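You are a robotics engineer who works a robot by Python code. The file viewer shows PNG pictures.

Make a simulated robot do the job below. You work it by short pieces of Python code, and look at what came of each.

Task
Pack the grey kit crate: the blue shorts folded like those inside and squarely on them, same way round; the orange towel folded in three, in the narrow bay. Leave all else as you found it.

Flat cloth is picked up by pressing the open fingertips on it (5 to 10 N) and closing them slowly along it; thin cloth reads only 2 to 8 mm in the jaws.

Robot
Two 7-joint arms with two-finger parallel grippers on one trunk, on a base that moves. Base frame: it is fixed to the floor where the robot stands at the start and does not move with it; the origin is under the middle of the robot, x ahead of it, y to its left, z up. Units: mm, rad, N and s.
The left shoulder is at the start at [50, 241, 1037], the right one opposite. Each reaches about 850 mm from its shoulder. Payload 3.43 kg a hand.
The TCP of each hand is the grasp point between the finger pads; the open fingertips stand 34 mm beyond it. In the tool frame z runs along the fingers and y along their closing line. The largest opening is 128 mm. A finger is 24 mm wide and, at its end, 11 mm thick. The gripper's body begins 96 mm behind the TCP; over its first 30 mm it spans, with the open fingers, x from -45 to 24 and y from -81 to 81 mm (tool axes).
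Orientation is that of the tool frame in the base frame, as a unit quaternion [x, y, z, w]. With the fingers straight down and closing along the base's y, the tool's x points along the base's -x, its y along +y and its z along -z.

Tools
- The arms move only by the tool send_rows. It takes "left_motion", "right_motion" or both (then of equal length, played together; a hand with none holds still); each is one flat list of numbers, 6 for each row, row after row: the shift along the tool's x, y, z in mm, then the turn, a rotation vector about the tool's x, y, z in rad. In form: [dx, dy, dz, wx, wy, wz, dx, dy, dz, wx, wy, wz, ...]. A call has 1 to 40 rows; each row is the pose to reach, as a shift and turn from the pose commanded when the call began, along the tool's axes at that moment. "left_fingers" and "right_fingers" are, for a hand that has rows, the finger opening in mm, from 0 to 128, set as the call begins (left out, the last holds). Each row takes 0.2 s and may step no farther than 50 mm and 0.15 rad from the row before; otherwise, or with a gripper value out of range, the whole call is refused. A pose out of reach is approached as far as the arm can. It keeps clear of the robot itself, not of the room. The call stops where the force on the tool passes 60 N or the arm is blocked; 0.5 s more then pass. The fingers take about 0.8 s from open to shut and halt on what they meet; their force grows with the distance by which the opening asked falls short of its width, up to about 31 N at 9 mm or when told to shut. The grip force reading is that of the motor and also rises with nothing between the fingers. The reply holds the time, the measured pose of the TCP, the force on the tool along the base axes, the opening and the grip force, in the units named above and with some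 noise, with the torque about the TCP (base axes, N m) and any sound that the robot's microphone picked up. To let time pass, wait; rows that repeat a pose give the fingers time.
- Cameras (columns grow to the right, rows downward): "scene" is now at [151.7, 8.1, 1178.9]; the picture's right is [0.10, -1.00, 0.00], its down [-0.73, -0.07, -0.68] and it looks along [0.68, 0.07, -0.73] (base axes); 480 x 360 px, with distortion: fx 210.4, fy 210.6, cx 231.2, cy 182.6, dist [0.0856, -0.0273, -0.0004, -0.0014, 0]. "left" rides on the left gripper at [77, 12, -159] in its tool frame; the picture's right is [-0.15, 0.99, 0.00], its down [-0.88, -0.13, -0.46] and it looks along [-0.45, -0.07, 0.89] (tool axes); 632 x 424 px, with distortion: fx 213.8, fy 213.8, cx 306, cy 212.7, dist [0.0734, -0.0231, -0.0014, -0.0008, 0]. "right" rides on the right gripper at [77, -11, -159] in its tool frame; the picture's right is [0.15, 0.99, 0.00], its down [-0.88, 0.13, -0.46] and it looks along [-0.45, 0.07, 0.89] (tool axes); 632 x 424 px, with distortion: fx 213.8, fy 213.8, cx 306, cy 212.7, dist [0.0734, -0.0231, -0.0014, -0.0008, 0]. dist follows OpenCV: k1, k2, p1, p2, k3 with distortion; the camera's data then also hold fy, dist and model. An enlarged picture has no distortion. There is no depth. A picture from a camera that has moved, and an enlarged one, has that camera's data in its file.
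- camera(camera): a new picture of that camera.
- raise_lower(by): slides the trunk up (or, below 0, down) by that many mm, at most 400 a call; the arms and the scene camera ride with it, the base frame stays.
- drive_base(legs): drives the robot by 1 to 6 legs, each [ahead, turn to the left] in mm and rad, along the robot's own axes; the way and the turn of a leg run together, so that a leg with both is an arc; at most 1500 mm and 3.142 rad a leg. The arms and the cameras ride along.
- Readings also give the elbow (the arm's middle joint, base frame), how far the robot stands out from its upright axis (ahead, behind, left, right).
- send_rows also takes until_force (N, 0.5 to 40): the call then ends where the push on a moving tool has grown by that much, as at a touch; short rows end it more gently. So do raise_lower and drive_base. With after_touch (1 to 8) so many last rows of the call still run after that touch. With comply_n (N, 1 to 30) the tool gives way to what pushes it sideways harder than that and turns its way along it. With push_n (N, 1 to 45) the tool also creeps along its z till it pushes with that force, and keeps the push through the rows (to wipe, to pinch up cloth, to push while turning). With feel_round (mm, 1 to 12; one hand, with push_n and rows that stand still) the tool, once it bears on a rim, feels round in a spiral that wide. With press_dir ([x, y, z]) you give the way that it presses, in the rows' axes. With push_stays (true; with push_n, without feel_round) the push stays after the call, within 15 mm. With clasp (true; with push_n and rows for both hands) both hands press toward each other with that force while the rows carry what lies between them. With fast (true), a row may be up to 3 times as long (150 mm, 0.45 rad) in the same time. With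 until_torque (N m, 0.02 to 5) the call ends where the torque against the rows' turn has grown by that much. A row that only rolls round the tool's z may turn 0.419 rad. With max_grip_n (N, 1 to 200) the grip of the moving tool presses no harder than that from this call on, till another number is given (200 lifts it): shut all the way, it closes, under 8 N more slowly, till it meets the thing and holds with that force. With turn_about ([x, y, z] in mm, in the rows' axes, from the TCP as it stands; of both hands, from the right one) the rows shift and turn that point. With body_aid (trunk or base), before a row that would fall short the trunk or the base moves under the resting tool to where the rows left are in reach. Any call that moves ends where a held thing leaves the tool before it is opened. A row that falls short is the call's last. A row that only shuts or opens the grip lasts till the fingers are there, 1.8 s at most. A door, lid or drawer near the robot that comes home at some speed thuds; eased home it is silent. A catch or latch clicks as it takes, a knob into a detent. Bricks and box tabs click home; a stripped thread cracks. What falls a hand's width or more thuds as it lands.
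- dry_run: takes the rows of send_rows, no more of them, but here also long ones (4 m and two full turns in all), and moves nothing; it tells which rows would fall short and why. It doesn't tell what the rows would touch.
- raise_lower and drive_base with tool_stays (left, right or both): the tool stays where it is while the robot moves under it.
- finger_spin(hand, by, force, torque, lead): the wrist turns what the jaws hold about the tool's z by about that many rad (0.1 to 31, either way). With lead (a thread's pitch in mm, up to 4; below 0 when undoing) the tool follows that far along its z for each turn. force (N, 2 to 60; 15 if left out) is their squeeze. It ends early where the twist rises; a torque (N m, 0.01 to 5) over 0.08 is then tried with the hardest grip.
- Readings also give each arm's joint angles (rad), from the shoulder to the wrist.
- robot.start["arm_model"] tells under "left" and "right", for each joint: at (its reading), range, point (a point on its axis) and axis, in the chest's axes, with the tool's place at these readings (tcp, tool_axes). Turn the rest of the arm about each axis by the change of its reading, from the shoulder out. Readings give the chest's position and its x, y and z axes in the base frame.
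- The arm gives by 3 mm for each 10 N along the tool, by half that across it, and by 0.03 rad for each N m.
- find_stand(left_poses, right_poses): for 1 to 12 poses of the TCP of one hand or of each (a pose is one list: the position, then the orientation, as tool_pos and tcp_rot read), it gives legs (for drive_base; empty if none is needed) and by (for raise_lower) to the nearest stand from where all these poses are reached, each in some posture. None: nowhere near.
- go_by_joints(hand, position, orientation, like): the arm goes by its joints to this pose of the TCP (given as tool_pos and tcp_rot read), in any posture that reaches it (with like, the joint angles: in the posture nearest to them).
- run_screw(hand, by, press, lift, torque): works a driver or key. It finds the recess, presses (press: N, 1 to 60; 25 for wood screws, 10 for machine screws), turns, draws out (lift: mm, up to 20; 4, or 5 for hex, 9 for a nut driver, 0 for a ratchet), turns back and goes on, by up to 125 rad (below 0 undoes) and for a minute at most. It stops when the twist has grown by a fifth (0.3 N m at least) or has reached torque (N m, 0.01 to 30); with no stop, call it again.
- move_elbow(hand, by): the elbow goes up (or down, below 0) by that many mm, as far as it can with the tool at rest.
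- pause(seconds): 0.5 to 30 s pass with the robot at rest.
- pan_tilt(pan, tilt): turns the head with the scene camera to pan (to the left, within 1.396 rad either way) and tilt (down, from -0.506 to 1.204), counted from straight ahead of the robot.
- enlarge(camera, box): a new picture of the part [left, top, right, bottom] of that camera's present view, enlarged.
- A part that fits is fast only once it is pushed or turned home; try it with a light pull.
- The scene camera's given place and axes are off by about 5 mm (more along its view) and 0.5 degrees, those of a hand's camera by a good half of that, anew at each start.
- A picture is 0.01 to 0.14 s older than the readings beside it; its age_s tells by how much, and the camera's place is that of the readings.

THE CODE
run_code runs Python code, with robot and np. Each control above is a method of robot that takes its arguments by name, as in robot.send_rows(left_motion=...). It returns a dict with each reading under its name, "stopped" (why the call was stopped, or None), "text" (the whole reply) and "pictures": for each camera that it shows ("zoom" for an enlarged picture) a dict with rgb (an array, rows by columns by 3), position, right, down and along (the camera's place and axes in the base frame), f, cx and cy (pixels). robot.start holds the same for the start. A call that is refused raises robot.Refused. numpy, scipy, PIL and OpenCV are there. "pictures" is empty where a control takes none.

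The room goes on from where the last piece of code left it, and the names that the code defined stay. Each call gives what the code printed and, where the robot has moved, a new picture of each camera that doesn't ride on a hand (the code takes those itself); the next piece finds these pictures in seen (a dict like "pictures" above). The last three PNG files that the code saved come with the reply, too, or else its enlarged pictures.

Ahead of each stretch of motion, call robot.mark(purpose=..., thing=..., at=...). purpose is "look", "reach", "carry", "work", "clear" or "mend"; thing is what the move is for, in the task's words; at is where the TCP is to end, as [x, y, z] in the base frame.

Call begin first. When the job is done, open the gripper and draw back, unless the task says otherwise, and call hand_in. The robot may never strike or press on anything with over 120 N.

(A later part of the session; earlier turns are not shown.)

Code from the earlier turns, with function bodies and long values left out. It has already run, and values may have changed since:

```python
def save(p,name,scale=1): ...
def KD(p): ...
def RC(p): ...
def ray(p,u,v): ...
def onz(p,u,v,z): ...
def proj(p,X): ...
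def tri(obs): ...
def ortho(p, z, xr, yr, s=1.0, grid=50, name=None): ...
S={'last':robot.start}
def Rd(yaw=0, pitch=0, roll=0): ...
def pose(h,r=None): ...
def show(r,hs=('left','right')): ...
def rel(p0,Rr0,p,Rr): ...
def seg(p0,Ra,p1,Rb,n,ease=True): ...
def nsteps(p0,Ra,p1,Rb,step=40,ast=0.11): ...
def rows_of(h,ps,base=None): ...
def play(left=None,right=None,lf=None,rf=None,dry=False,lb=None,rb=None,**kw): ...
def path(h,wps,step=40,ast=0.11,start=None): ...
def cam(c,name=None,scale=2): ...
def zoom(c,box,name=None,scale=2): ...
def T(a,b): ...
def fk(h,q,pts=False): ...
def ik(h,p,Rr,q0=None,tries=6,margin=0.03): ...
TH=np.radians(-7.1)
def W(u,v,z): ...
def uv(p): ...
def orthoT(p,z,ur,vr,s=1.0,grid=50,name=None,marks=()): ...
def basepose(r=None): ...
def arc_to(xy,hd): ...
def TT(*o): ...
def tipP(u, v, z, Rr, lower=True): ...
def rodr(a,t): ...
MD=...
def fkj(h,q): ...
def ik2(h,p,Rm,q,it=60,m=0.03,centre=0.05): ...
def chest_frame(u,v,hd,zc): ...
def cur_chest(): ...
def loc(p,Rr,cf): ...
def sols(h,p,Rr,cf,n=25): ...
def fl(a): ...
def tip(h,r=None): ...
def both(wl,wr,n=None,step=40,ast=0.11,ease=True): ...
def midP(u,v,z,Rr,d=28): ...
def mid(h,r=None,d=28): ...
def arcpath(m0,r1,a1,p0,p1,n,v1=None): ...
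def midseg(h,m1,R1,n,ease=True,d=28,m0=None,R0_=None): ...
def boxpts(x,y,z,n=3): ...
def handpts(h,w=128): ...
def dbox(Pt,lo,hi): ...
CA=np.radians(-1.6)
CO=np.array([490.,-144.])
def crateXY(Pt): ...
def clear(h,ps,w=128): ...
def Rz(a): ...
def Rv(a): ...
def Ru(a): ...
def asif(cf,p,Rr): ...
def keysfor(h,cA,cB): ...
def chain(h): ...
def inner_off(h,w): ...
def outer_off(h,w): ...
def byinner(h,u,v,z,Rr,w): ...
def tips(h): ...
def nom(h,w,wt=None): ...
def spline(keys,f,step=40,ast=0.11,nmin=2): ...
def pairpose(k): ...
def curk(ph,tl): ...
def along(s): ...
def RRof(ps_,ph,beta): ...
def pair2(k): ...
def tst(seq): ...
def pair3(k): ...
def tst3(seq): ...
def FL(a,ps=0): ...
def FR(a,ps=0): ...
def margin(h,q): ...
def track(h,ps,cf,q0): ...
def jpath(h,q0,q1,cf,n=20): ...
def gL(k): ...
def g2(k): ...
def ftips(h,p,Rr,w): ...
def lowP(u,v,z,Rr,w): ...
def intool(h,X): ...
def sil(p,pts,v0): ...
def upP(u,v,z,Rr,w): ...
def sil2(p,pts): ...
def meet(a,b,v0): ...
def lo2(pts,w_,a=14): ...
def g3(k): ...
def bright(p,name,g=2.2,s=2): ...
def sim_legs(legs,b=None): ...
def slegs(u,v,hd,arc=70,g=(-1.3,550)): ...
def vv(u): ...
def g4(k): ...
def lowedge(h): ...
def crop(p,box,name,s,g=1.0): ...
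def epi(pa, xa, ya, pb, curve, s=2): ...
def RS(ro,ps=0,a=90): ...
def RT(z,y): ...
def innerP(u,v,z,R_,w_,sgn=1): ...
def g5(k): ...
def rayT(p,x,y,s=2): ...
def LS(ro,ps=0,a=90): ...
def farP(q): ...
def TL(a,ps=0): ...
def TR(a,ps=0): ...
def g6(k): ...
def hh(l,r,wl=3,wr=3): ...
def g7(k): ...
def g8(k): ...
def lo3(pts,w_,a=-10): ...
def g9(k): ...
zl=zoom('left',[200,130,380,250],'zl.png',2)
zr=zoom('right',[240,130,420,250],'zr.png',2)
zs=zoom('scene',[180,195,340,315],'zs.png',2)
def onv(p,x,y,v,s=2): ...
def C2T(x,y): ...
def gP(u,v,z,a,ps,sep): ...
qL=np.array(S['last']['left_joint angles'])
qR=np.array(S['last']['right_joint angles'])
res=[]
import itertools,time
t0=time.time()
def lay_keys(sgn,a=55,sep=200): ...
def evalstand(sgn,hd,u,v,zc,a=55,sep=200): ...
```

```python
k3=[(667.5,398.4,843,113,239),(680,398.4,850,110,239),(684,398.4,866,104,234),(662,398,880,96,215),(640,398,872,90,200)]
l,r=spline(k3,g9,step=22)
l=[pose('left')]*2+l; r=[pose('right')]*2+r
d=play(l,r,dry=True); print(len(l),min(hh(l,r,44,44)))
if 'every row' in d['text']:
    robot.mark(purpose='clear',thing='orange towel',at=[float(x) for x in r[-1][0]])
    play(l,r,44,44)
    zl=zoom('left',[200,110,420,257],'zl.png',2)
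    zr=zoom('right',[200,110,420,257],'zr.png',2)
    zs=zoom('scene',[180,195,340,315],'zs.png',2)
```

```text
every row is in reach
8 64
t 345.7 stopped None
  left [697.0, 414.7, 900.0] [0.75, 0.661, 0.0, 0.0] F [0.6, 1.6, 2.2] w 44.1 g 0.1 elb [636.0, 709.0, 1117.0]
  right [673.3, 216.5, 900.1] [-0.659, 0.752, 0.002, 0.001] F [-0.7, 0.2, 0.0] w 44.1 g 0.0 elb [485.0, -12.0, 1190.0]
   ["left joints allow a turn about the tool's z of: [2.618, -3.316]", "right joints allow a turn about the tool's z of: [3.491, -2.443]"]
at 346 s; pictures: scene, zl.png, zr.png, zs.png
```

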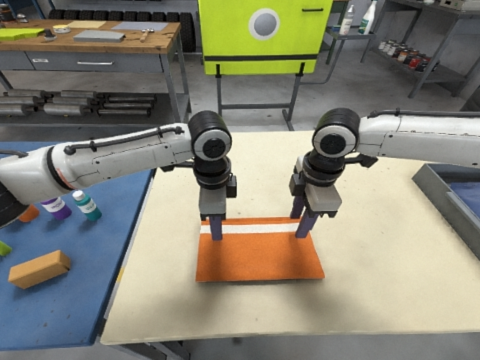

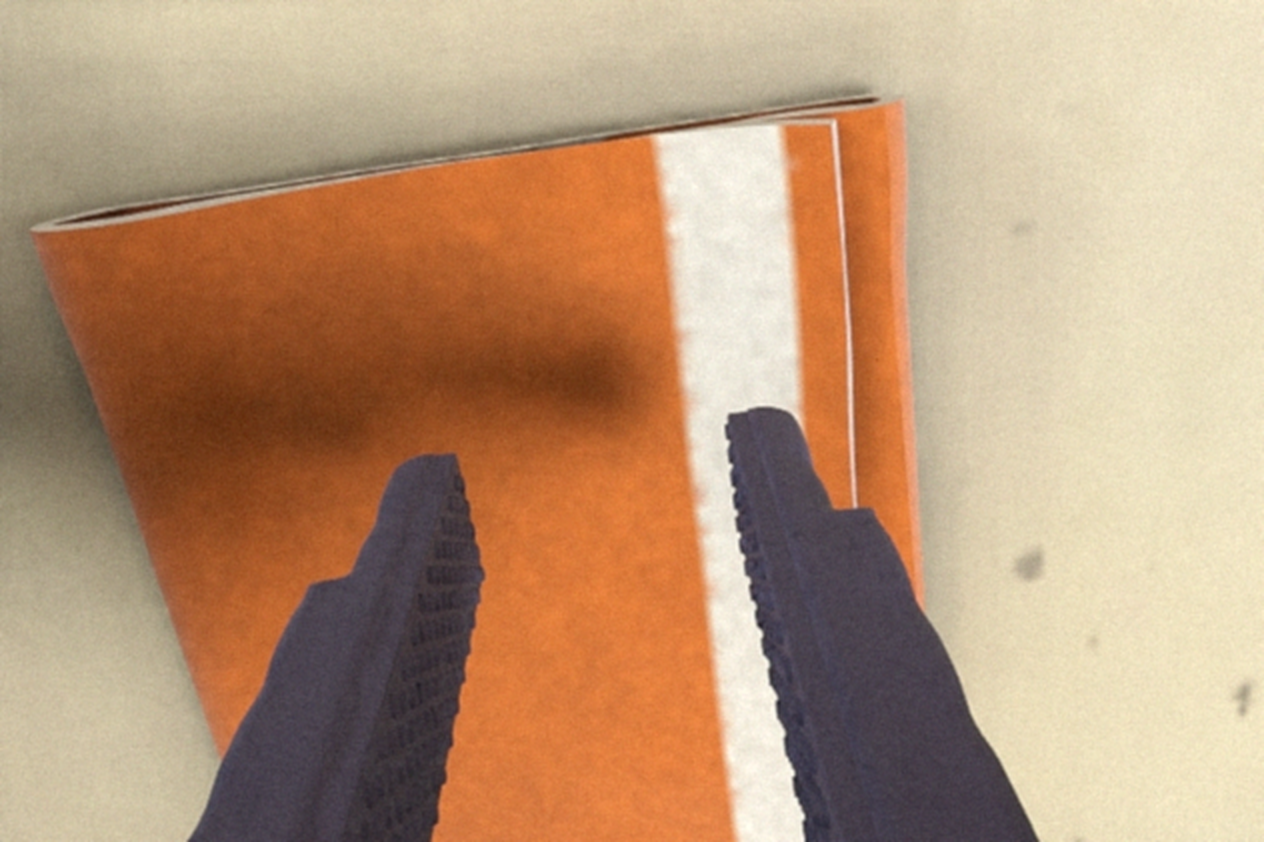

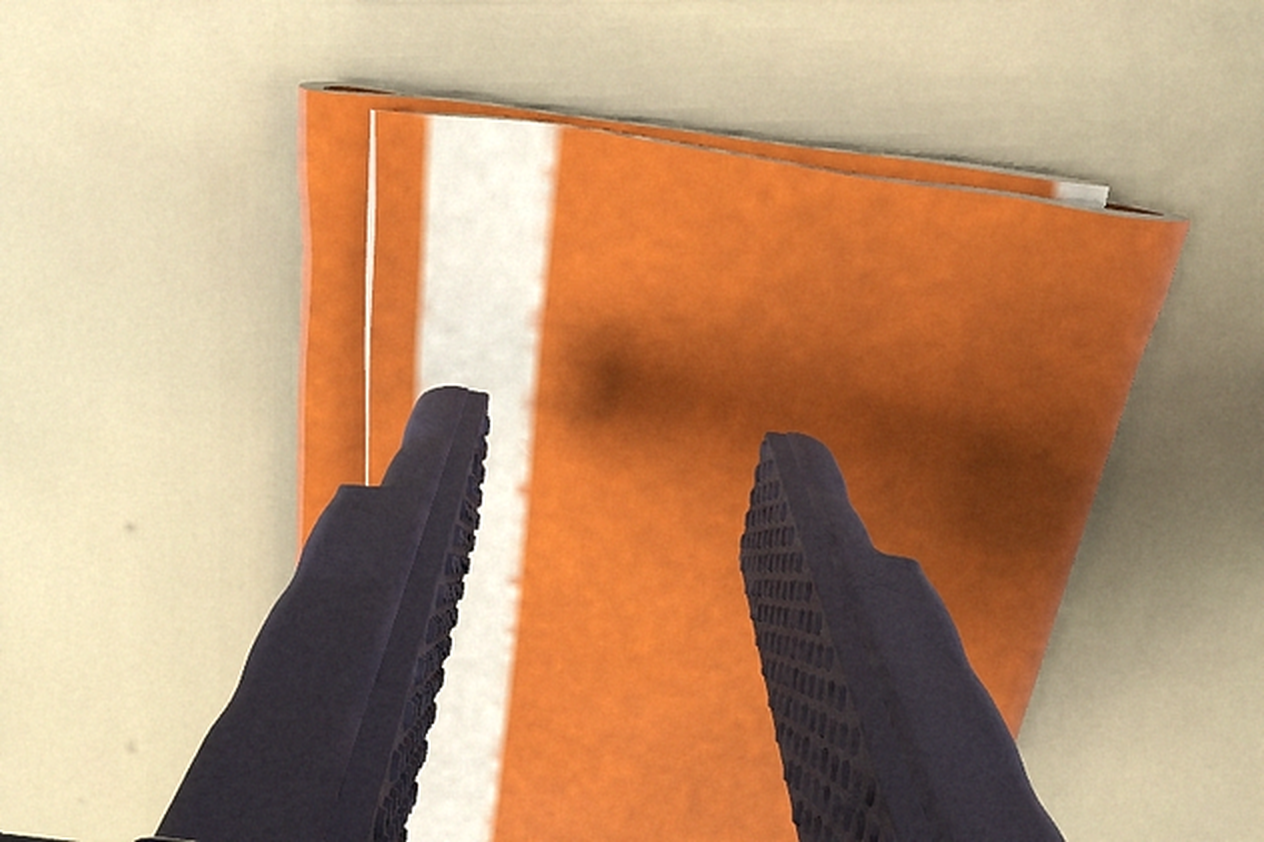

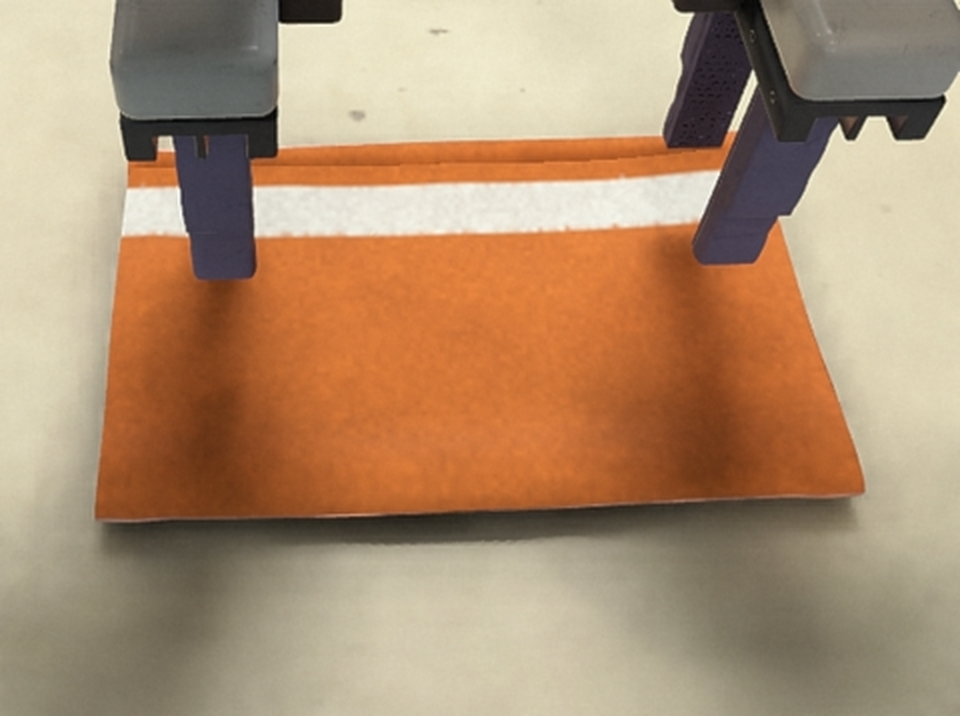

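```python
k4=[(640,398,872,90,200),(634,398,835,90,200),(633,398,820,90,200)]
l,r=spline(k4,g9,step=25)
for z in (816.5,814.5,814.5,814.5):
    a,b=g9((633,398,z,90,200)); l.append(a); r.append(b)
d=play(l,r,dry=True)
if 'every row' in d['text']:
    robot.mark(purpose='reach',thing='orange towel',at=[float(x) for x in r[-1][0]])
    play(l,r)
    print(mid('left',d=34),mid('right',d=34))
    zl=zoom('left',[180,110,440,284],'zl.png',2)
    zr=zoom('right',[180,110,440,284],'zr.png',2)
```

```text
every row is in reach
t 347.5 stopped None
  left [689.2, 416.0, 844.4] [0.75, 0.661, 0.0, 0.0] F [0.7, 1.5, 5.0] w 43.9 g 0.0 elb [628.0, 710.0, 1090.0]
  right [666.0, 217.2, 844.7] [-0.663, 0.749, -0.002, -0.002] F [-2.1, -0.6, 7.0] w 44.1 g 0.1 elb [489.0, -8.0, 1167.0]
   ["left joints allow a turn about the tool's z of: [2.793, -3.491]", "right joints allow a turn about the tool's z of: [3.491, -2.443]"]
[632.5 498.  810.4] [634.1 297.7 810.7]
at 348 s; pictures: scene, zl.png, zr.png
```

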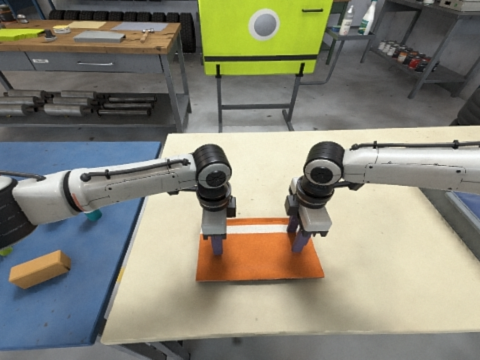

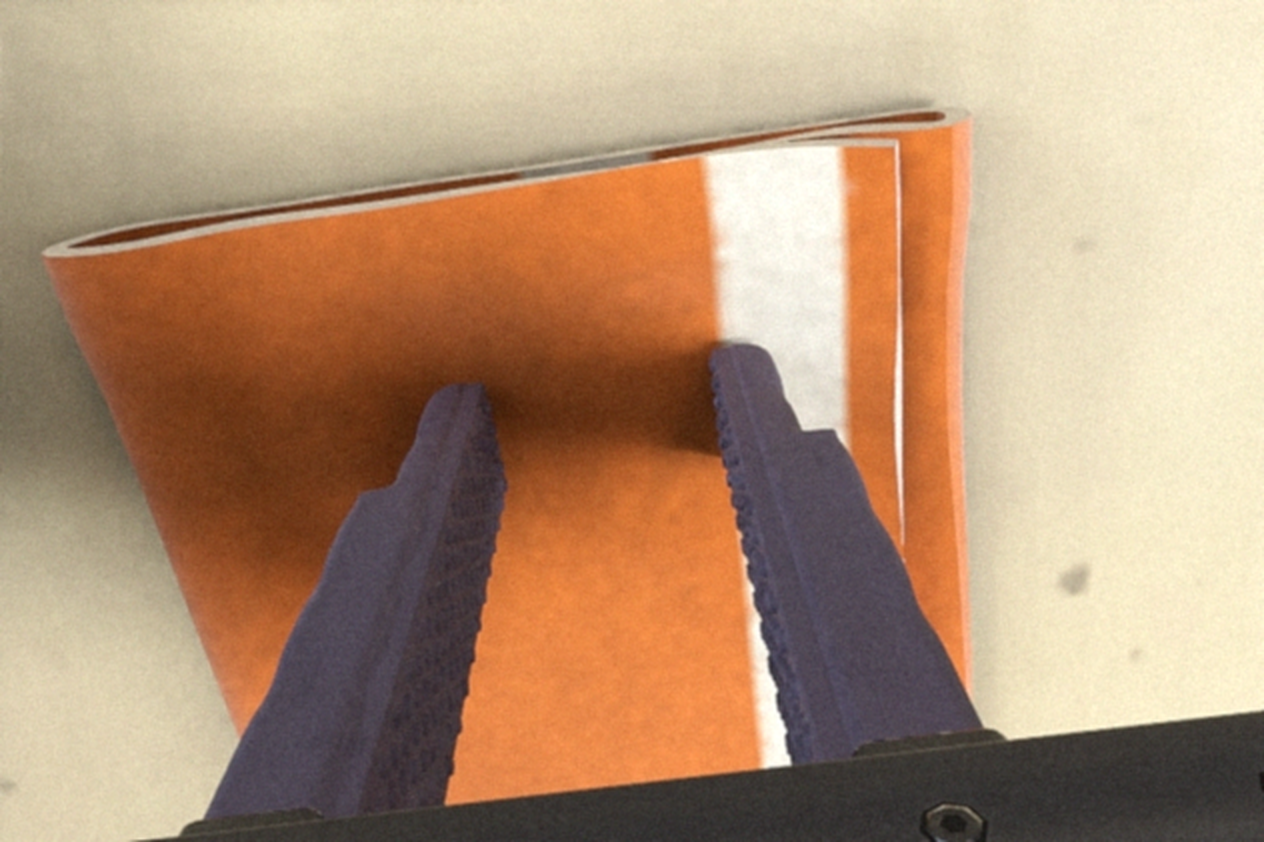

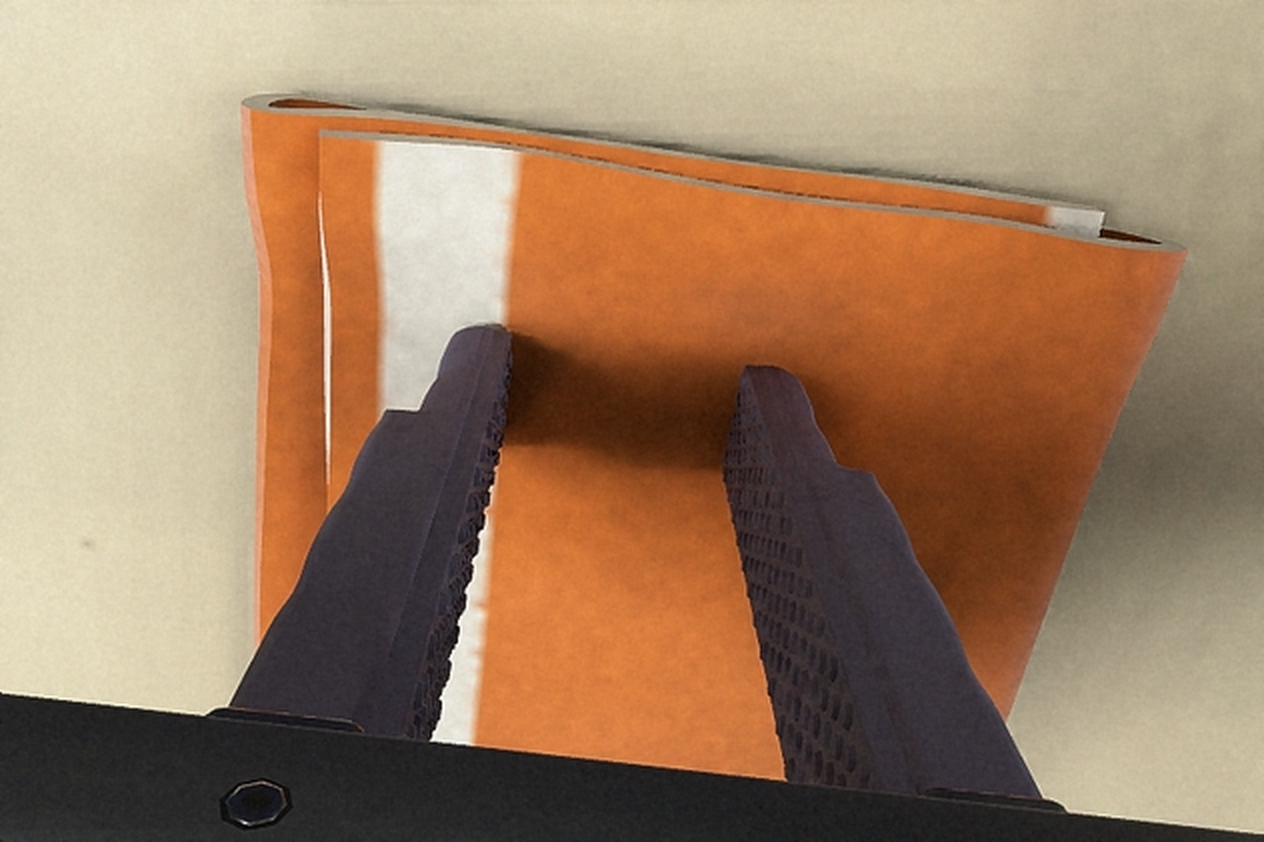

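```python
robot.mark(purpose='work',thing='orange towel',at=[float(x) for x in W(472,302,844)])
show(robot.drive_base(legs=[[-25,0]]))
print(mid('left',d=34),mid('right',d=34))
zl=zoom('left',[180,110,440,284],'zl.png',2)
zr=zoom('right',[180,110,440,284],'zr.png',2)
```

```text
t 348.5 stopped None
  left [663.8, 419.4, 844.7] [0.75, 0.661, -0.001, 0.0] F [-1.2, 0.5, 4.7] w 43.9 g 0.1 elb [603.0, 714.0, 1090.0]
  right [640.1, 221.6, 845.0] [-0.662, 0.75, -0.003, -0.001] F [-1.9, 0.5, 3.7] w 44.1 g 0.1 elb [464.0, -5.0, 1167.0]
[606.8 498.2 810.7] [607.9 298.8 811. ]
at 349 s; pictures: scene, zl.png, zr.png
```

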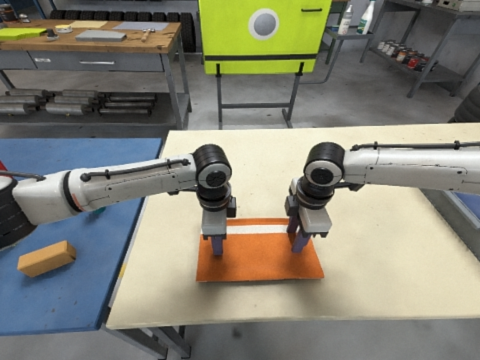

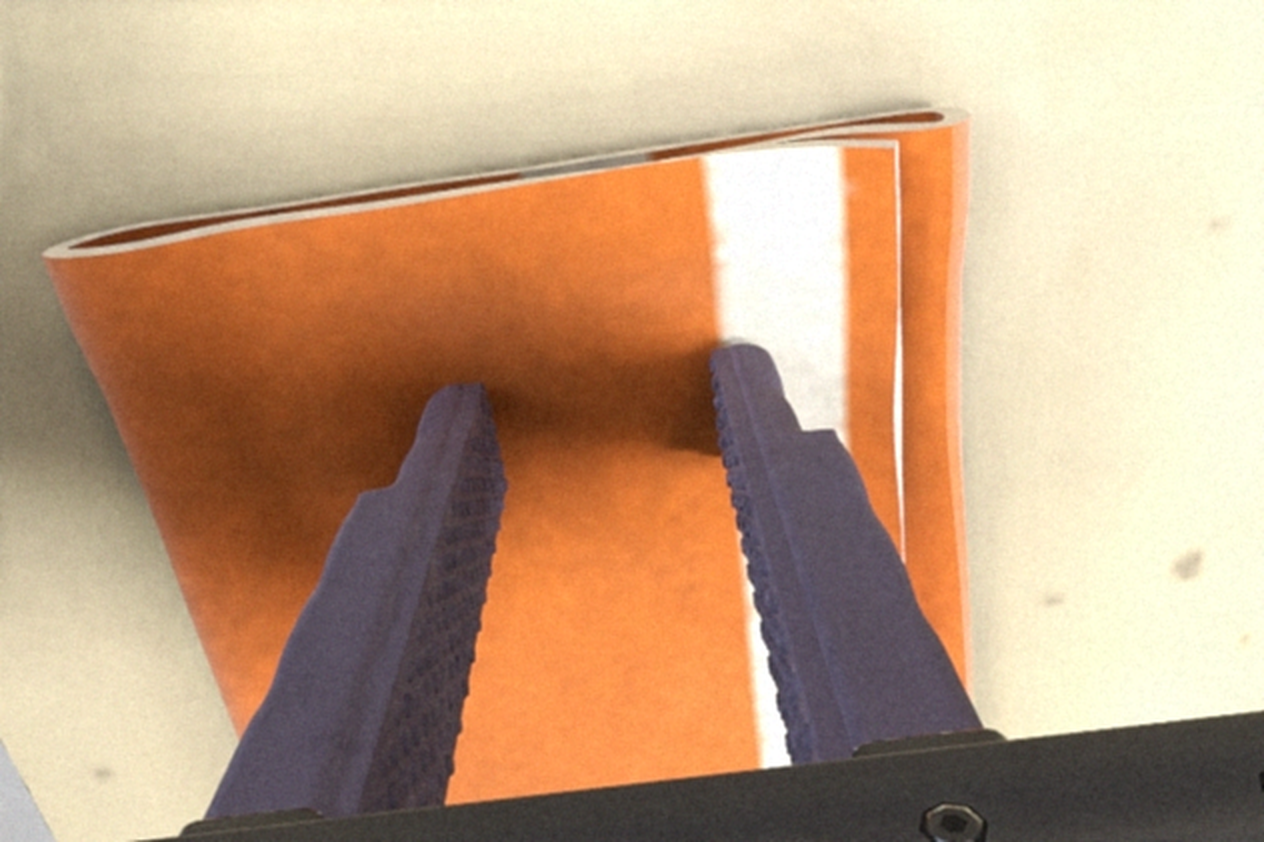

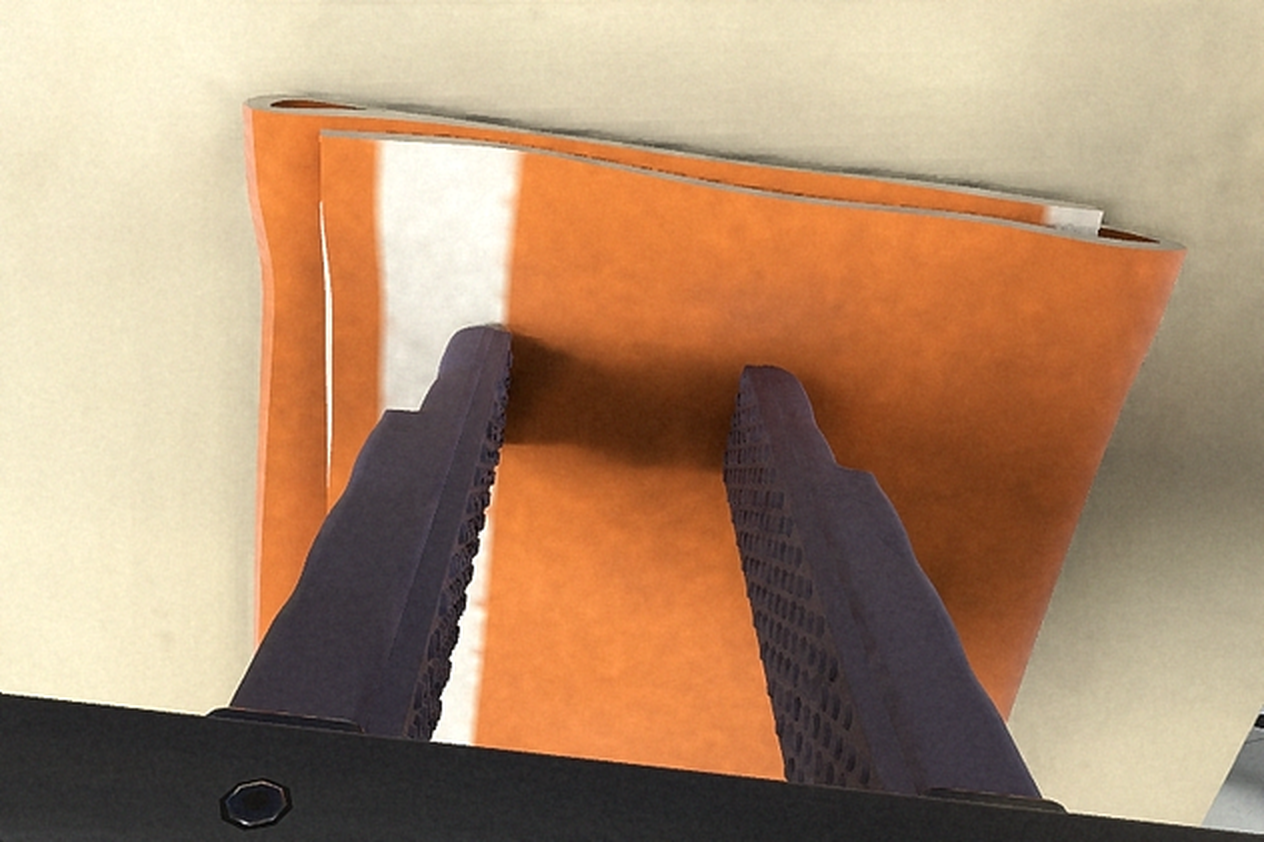

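```python
show(robot.drive_base(legs=[[-131,0]]))
print(mid('left',d=34),mid('right',d=34))
zl=zoom('left',[150,110,440,304],'zl.png',2)
zr=zoom('right',[180,110,470,304],'zr.png',2)
zs=zoom('scene',[180,195,340,315],'zs.png',2)
```

```text
t 352.7 stopped None
  left [534.1, 438.8, 845.5] [0.75, 0.661, -0.001, -0.001] F [-0.4, 1.0, 2.8] w 44.1 g 0.1 elb [474.0, 733.0, 1090.0]
  right [510.7, 241.5, 845.8] [-0.663, 0.749, -0.002, -0.001] F [-3.3, -1.0, 4.2] w 44.1 g 0.0 elb [335.0, 15.0, 1167.0]
[475.7 501.4 811.5] [477.  302.6 811.8]
at 354 s; pictures: scene, zl.png, zr.png, zs.png
```

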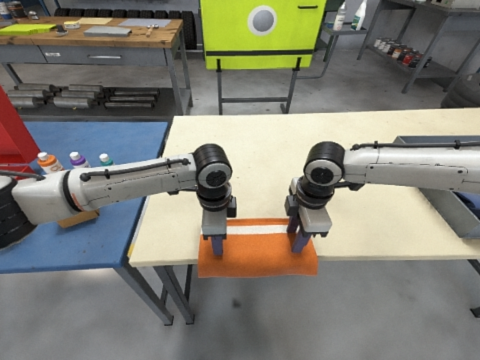

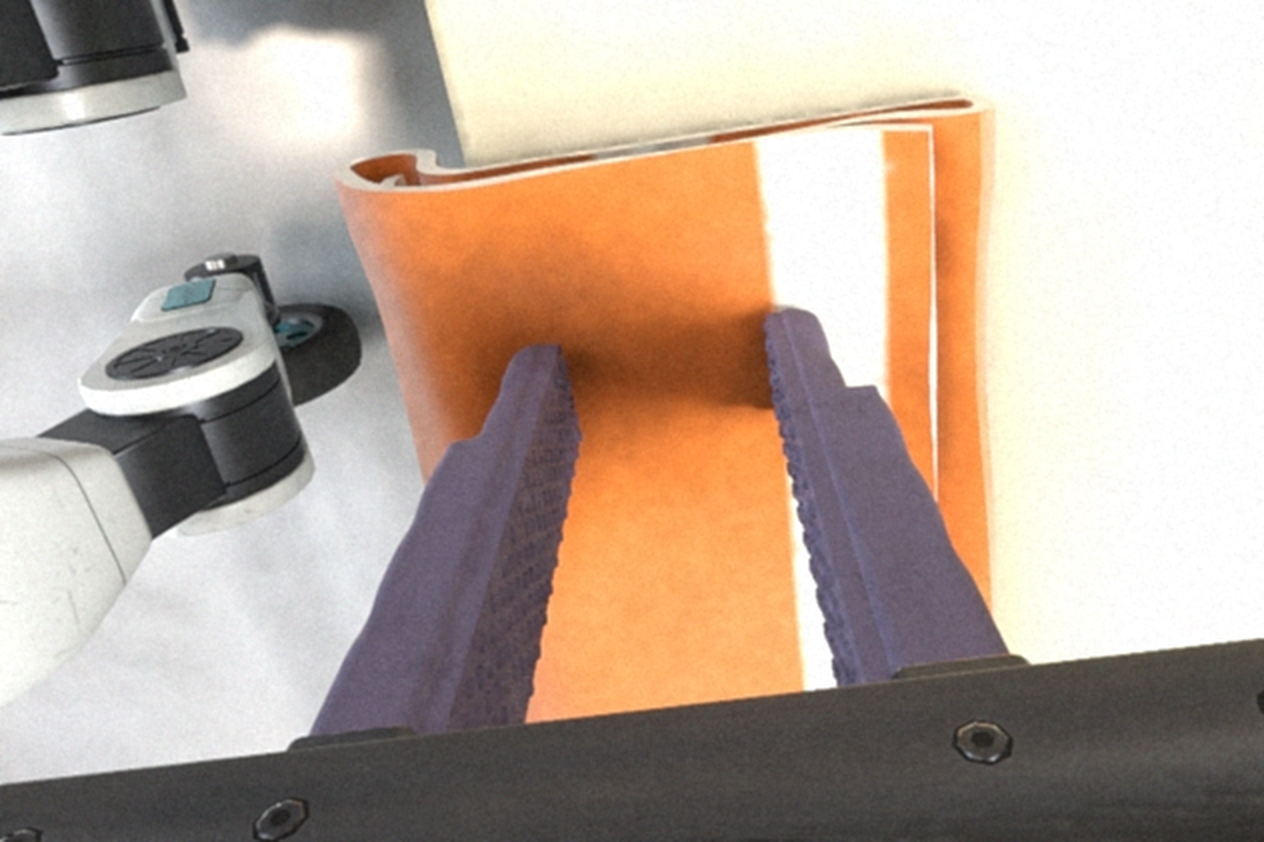

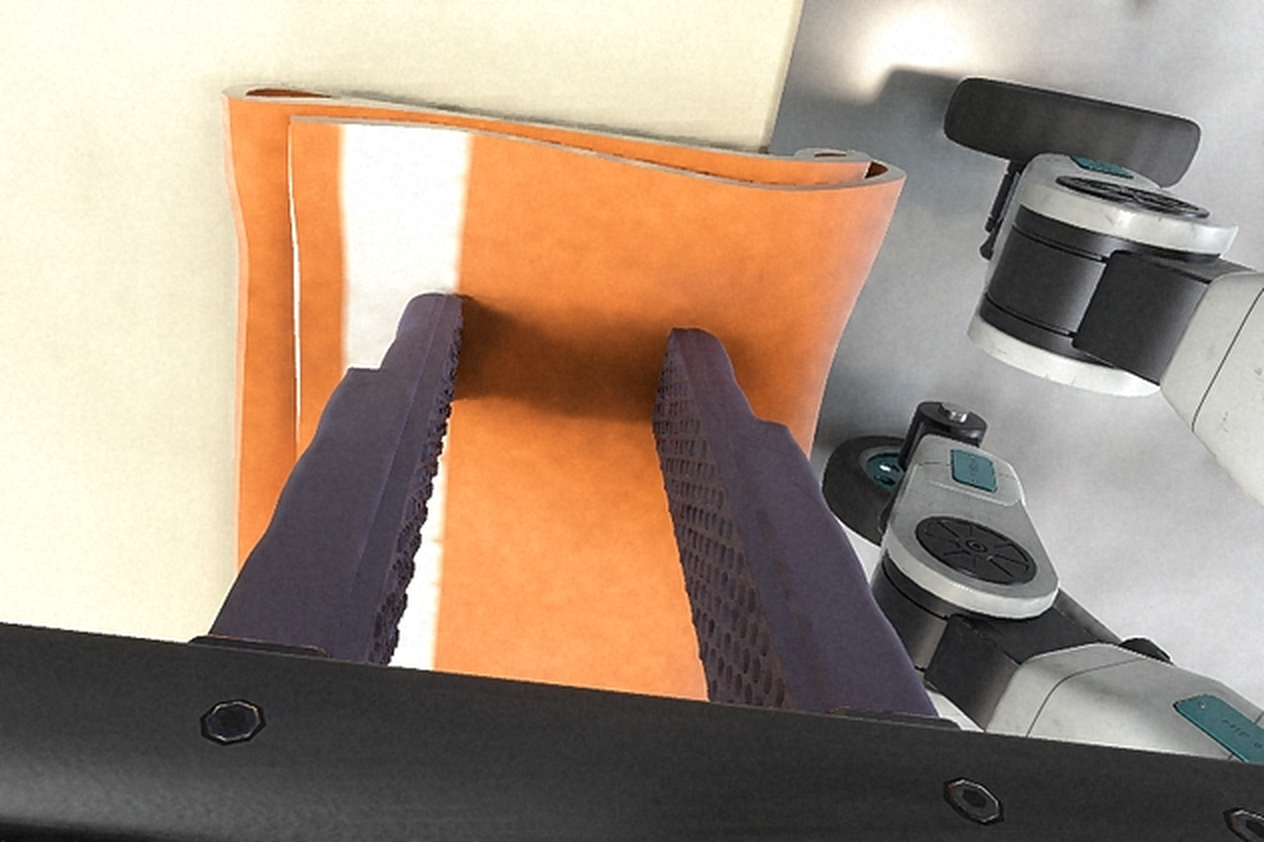

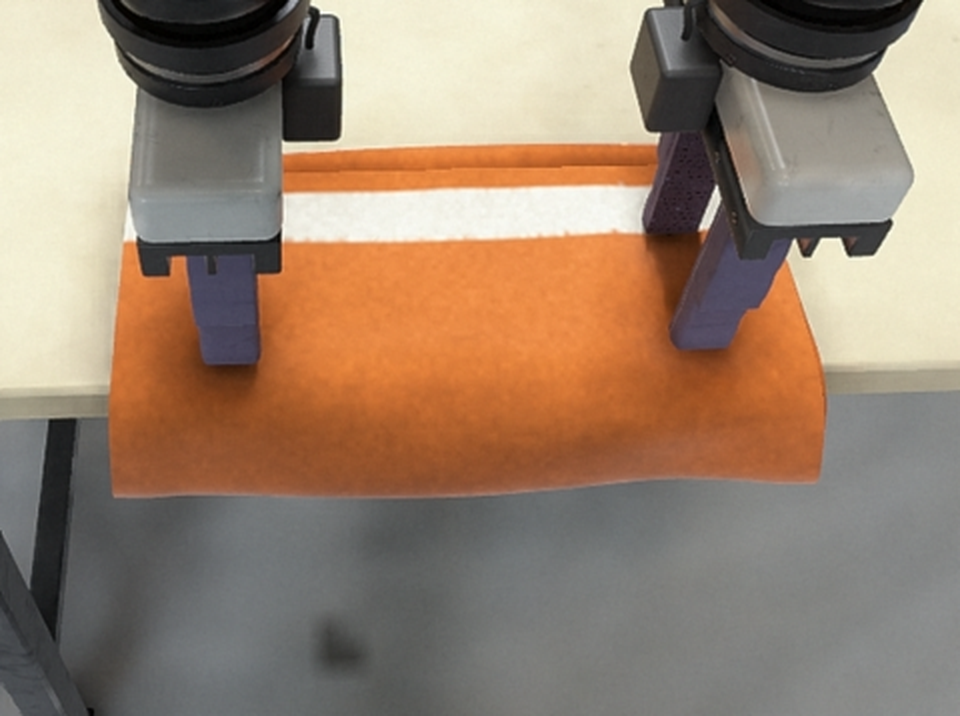

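```python
print('base',uv(np.r_[basepose()[:2],0]),np.degrees(basepose()[2]-TH))
print('apexB L',TT((zl,345,175,2),(zs,113,497,2)))
print('apexB R',TT((zr,890,170,2),(zs,820,482,2)))
for n,p,x,y in [('edgeL',zl,462,160),('edgeL',zl,428,10),('edgeR',zr,765,145),('edgeR',zr,797,10)]:
    print(n,uv(onz(p,x/2,y/2,799.5)))
qL=np.array(S['last']['left_joint angles']); qR=np.array(S['last']['right_joint angles'])
for ub in (-60,-85,-110,-135):
  for zc in (1187,1120):
    cf=chest_frame(ub,481,-1.5,zc); du=31-ub
    keys=[(478-du,402,850,80,200),(360,402,835,45,200),(365,402,800,10,200),(385,402,798,3,200),(438,402,798,3,200),(418,402,802,3,200)]
    L,R_=spline(keys,g9)
    eL,mL,oL=track('left',L,cf,qL); eR,mR,oR=track('right',R_,cf,qR)
    print(ub,zc,round(eL,1),round(mL,2),round(eR,1),round(mR,2),np.round(oL[-1][0],2),np.round(oR[-1][0],2))
```

```text
base [ 39.4 480.1   0. ] -1.608958485988513
apexB L (array([400.5, 550.3, 772.6]), [5.7, 5.7])
apexB R (array([399. , 255.2, 771.5]), [3.5, 3.5])
edgeL [438.  548.2 799.5]
edgeL [438.6 577.3 799.5]
edgeR [439.3 253.2 799.5]
edgeR [439.4 227.  799.5]
-60 1187 0.0 0.11 0.0 0.12 [ 0.39  0.29 -1.54  1.58 -1.14 -1.45  0.24] [ 0.3   0.7  -1.41  1.79 -1.22 -1.24  0.41]
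-60 1120 35.1 0.03 13.3 0.03 [ 1.39 -0.13 -2.54  1.85  0.07 -1.98  0.98] [ 0.39  0.8  -1.43  2.04 -1.08 -1.3   0.25]
-85 1187 0.0 0.19 0.0 0.19 [ 0.44  0.27 -1.54  1.53 -1.09 -1.42  0.27] [ 0.37  0.68 -1.42  1.74 -1.17 -1.21  0.42]
-85 1120 0.0 0.05 0.0 0.05 [ 0.56  0.33 -1.58  1.77 -0.96 -1.53  0.11] [ 0.47  0.78 -1.45  1.98 -1.02 -1.27  0.27]
-110 1187 0.0 0.28 0.0 0.26 [ 0.5   0.26 -1.54  1.48 -1.04 -1.39  0.29] [ 0.42  0.66 -1.42  1.68 -1.13 -1.17  0.44]
-110 1120 0.0 0.1 0.0 0.13 [ 0.69  0.32 -1.66  1.72 -0.85 -1.55  0.18] [ 0.53  0.76 -1.46  1.93 -0.98 -1.24  0.28]
-135 1187 0.0 0.35 0.0 0.34 [ 0.55  0.25 -1.54  1.42 -1.   -1.35  0.32] [ 0.48  0.63 -1.42  1.62 -1.1  -1.14  0.45]
-135 1120 0.0 0.2 0.0 0.21 [ 0.71  0.31 -1.63  1.66 -0.82 -1.49  0.2 ] [ 0.59  0.73 -1.46  1.86 -0.93 -1.2   0.3 ]
at 354 s; pictures: none, as the robot has not moved
```

```python
l,r=spline([(476.3,402,817.5,90,199),(475,402,835,88,200),(470,402,852,82,200)],g9,step=25)
d=play(l,r,dry=True)
assert 'every row' in d['text']
robot.mark(purpose='reach',thing='orange towel',at=[float(x) for x in g9((365,402,798,4,200))[1][0]])
play(l,r)
show(robot.drive_base(legs=[[-140,0]]))
print(mid('left'),mid('right'))
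m=(mid('left')+mid('right'))/2
keys=[(m[0],m[1],m[2],82,200),(345,403,832,45,200),(358,403,806,14,200),(362,403,798,4,200)]
l,r=spline(keys,g9,step=40,ast=0.13)
d=play(l,r,dry=True); print(len(l),min(hh(l,r,92,92))); clear('left',l,92); clear('right',r,92)
```

```text
every row is in reach
t 355.3 stopped None
  left [524.8, 440.6, 879.5] [0.748, 0.66, 0.044, 0.052] F [-1.0, 0.4, -2.0] w 44.1 g 0.1 elb [477.0, 746.0, 1104.0]
  right [500.9, 241.6, 879.8] [-0.66, 0.748, -0.054, 0.048] F [-2.1, -0.2, 0.0] w 44.1 g 0.0 elb [316.0, -4.0, 1183.0]
   ["left joints allow a turn about the tool's z of: [2.967, -3.316]", "right joints allow a turn about the tool's z of: [3.316, -2.618]"]
t 356.5 stopped None
  left [381.9, 461.3, 880.6] [0.749, 0.659, 0.045, 0.054] F [1.4, -0.7, 0.6] w 44.1 g 0.0 elb [337.0, 766.0, 1103.0]
  right [357.8, 262.5, 880.7] [-0.66, 0.747, -0.055, 0.048] F [-2.1, -0.9, -0.6] w 44.1 g 0.2 elb [174.0, 17.0, 1183.0]
[325.9 504.8 852.9] [326.7 304.7 853. ]
every row is in reach
13 64
left clear (table,crate) {'cam': (253, 740), 'body': (197, 624), 'wrist': (268, 658), 'fing': (75, 643)}
right clear (table,crate) {'cam': (252, 416), 'body': (196, 453), 'wrist': (267, 479), 'fing': (74, 446)}
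at 357 s; pictures: scene
```

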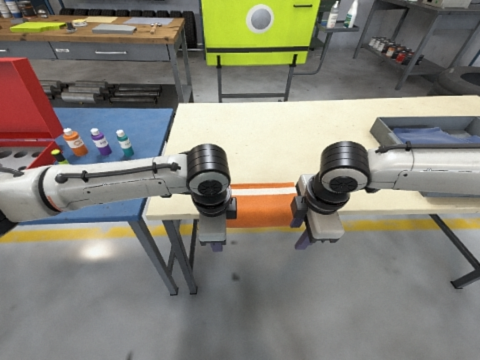

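```python
play(l,r,92,92)
pl=cam('left','l.png'); pr=cam('right','r.png'); ps=cam('scene','s.png')
for h in ('left','right'): print(h,ftips(h,*pose(h),92))
```

```text
t 359.6 stopped None
  left [394.2, 457.1, 798.5] [0.546, 0.486, 0.452, 0.512] F [-0.7, 0.8, 3.3] w 92.4 g 0.1 elb [269.0, 714.0, 977.0]
  right [371.3, 259.1, 798.8] [-0.484, 0.549, -0.511, 0.451] F [-2.1, -3.6, 1.9] w 91.8 g 0.1 elb [128.0, 55.0, 1005.0]
   ["left joints allow a turn about the tool's z of: [3.84, -2.793]", "right joints allow a turn about the tool's z of: [2.443, -3.84]"]
left (array([365.5, 502.2, 750.3]), array([371.7, 502.6, 842.1]))
right (array([367.1, 303. , 750.5]), array([373.6, 302.9, 842.3]))
at 360 s; pictures: scene, l.png, r.png, s.png
```

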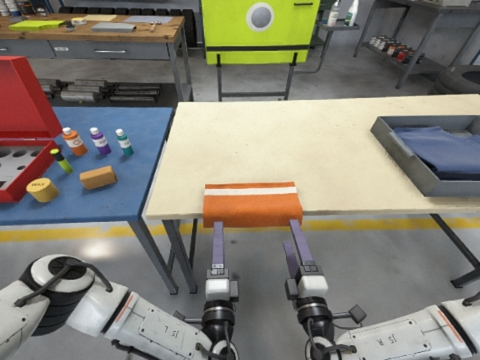

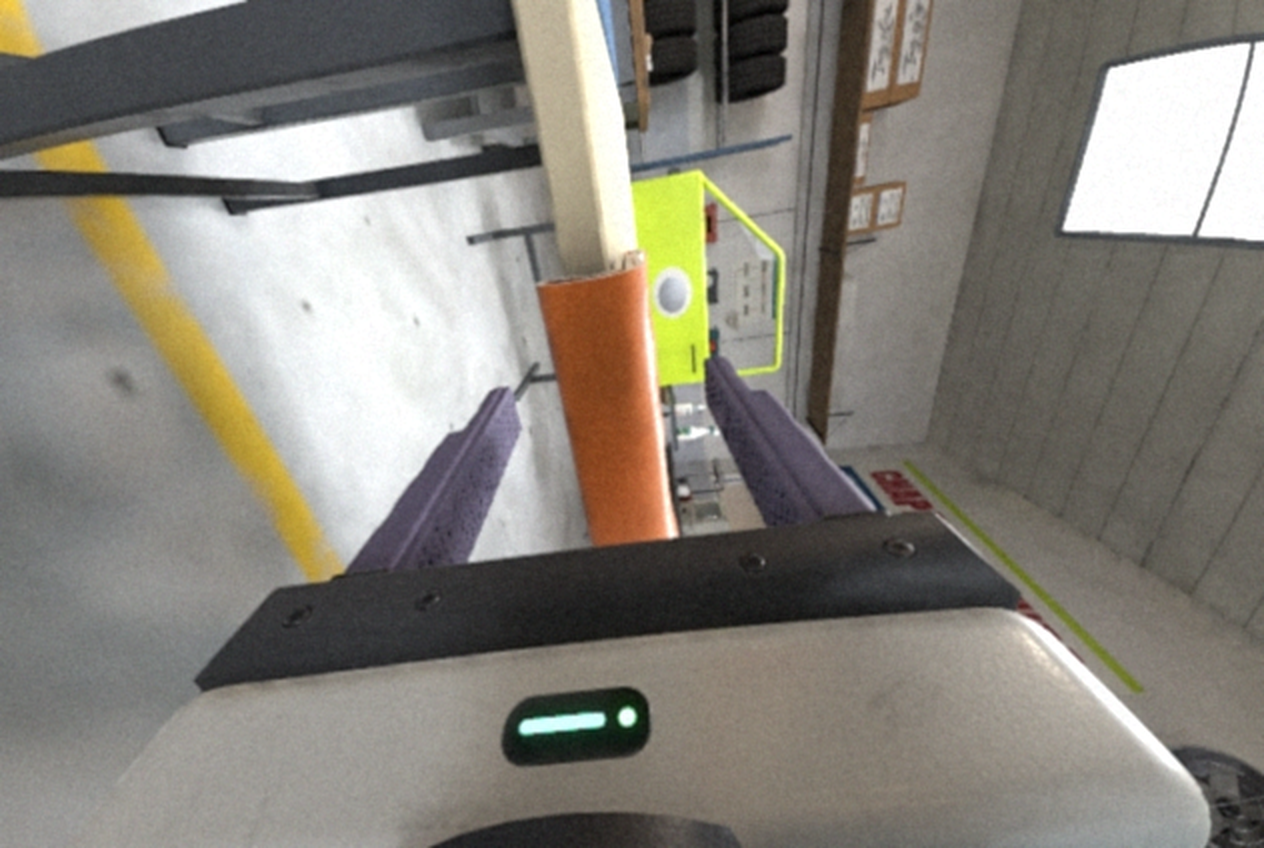

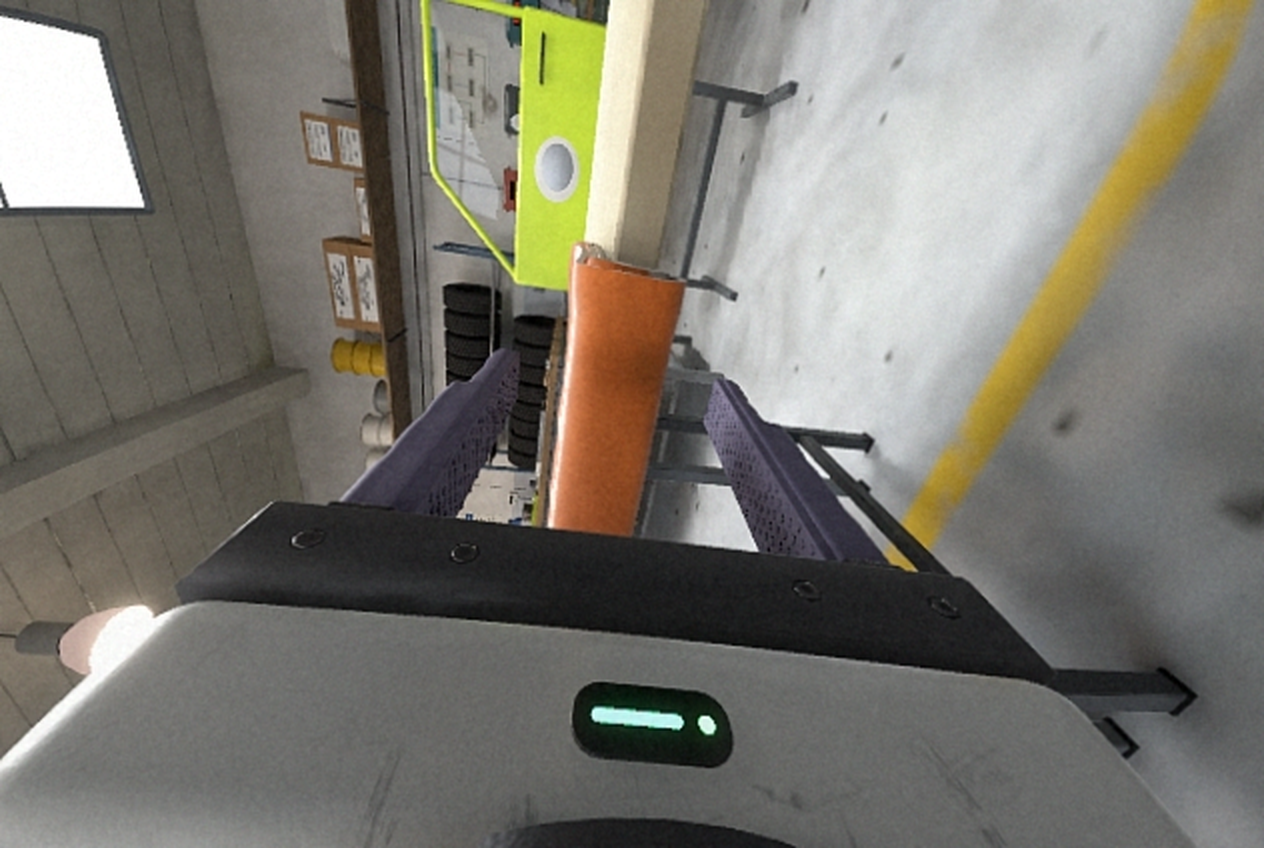

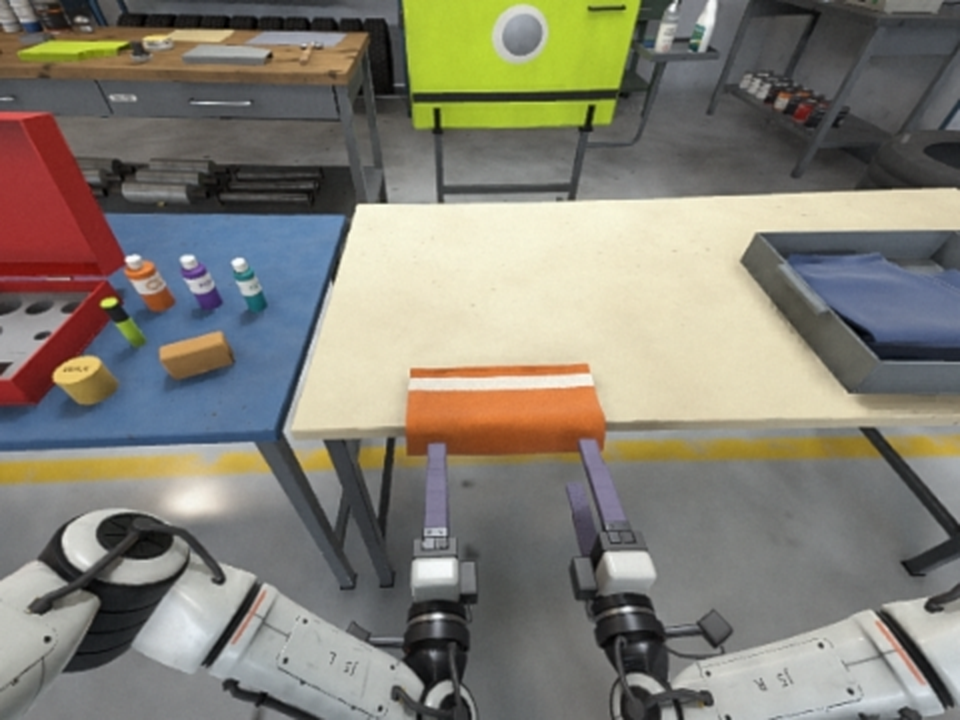

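```python
zl2=zoom('left',[245,105,350,175],'zl.png',2)
zr2=zoom('right',[265,100,370,170],'zr.png',2)
zs2=zoom('scene',[190,165,320,262],'zs.png',2)
```

```text
at 360 s; pictures: zl.png, zr.png, zs.png
```

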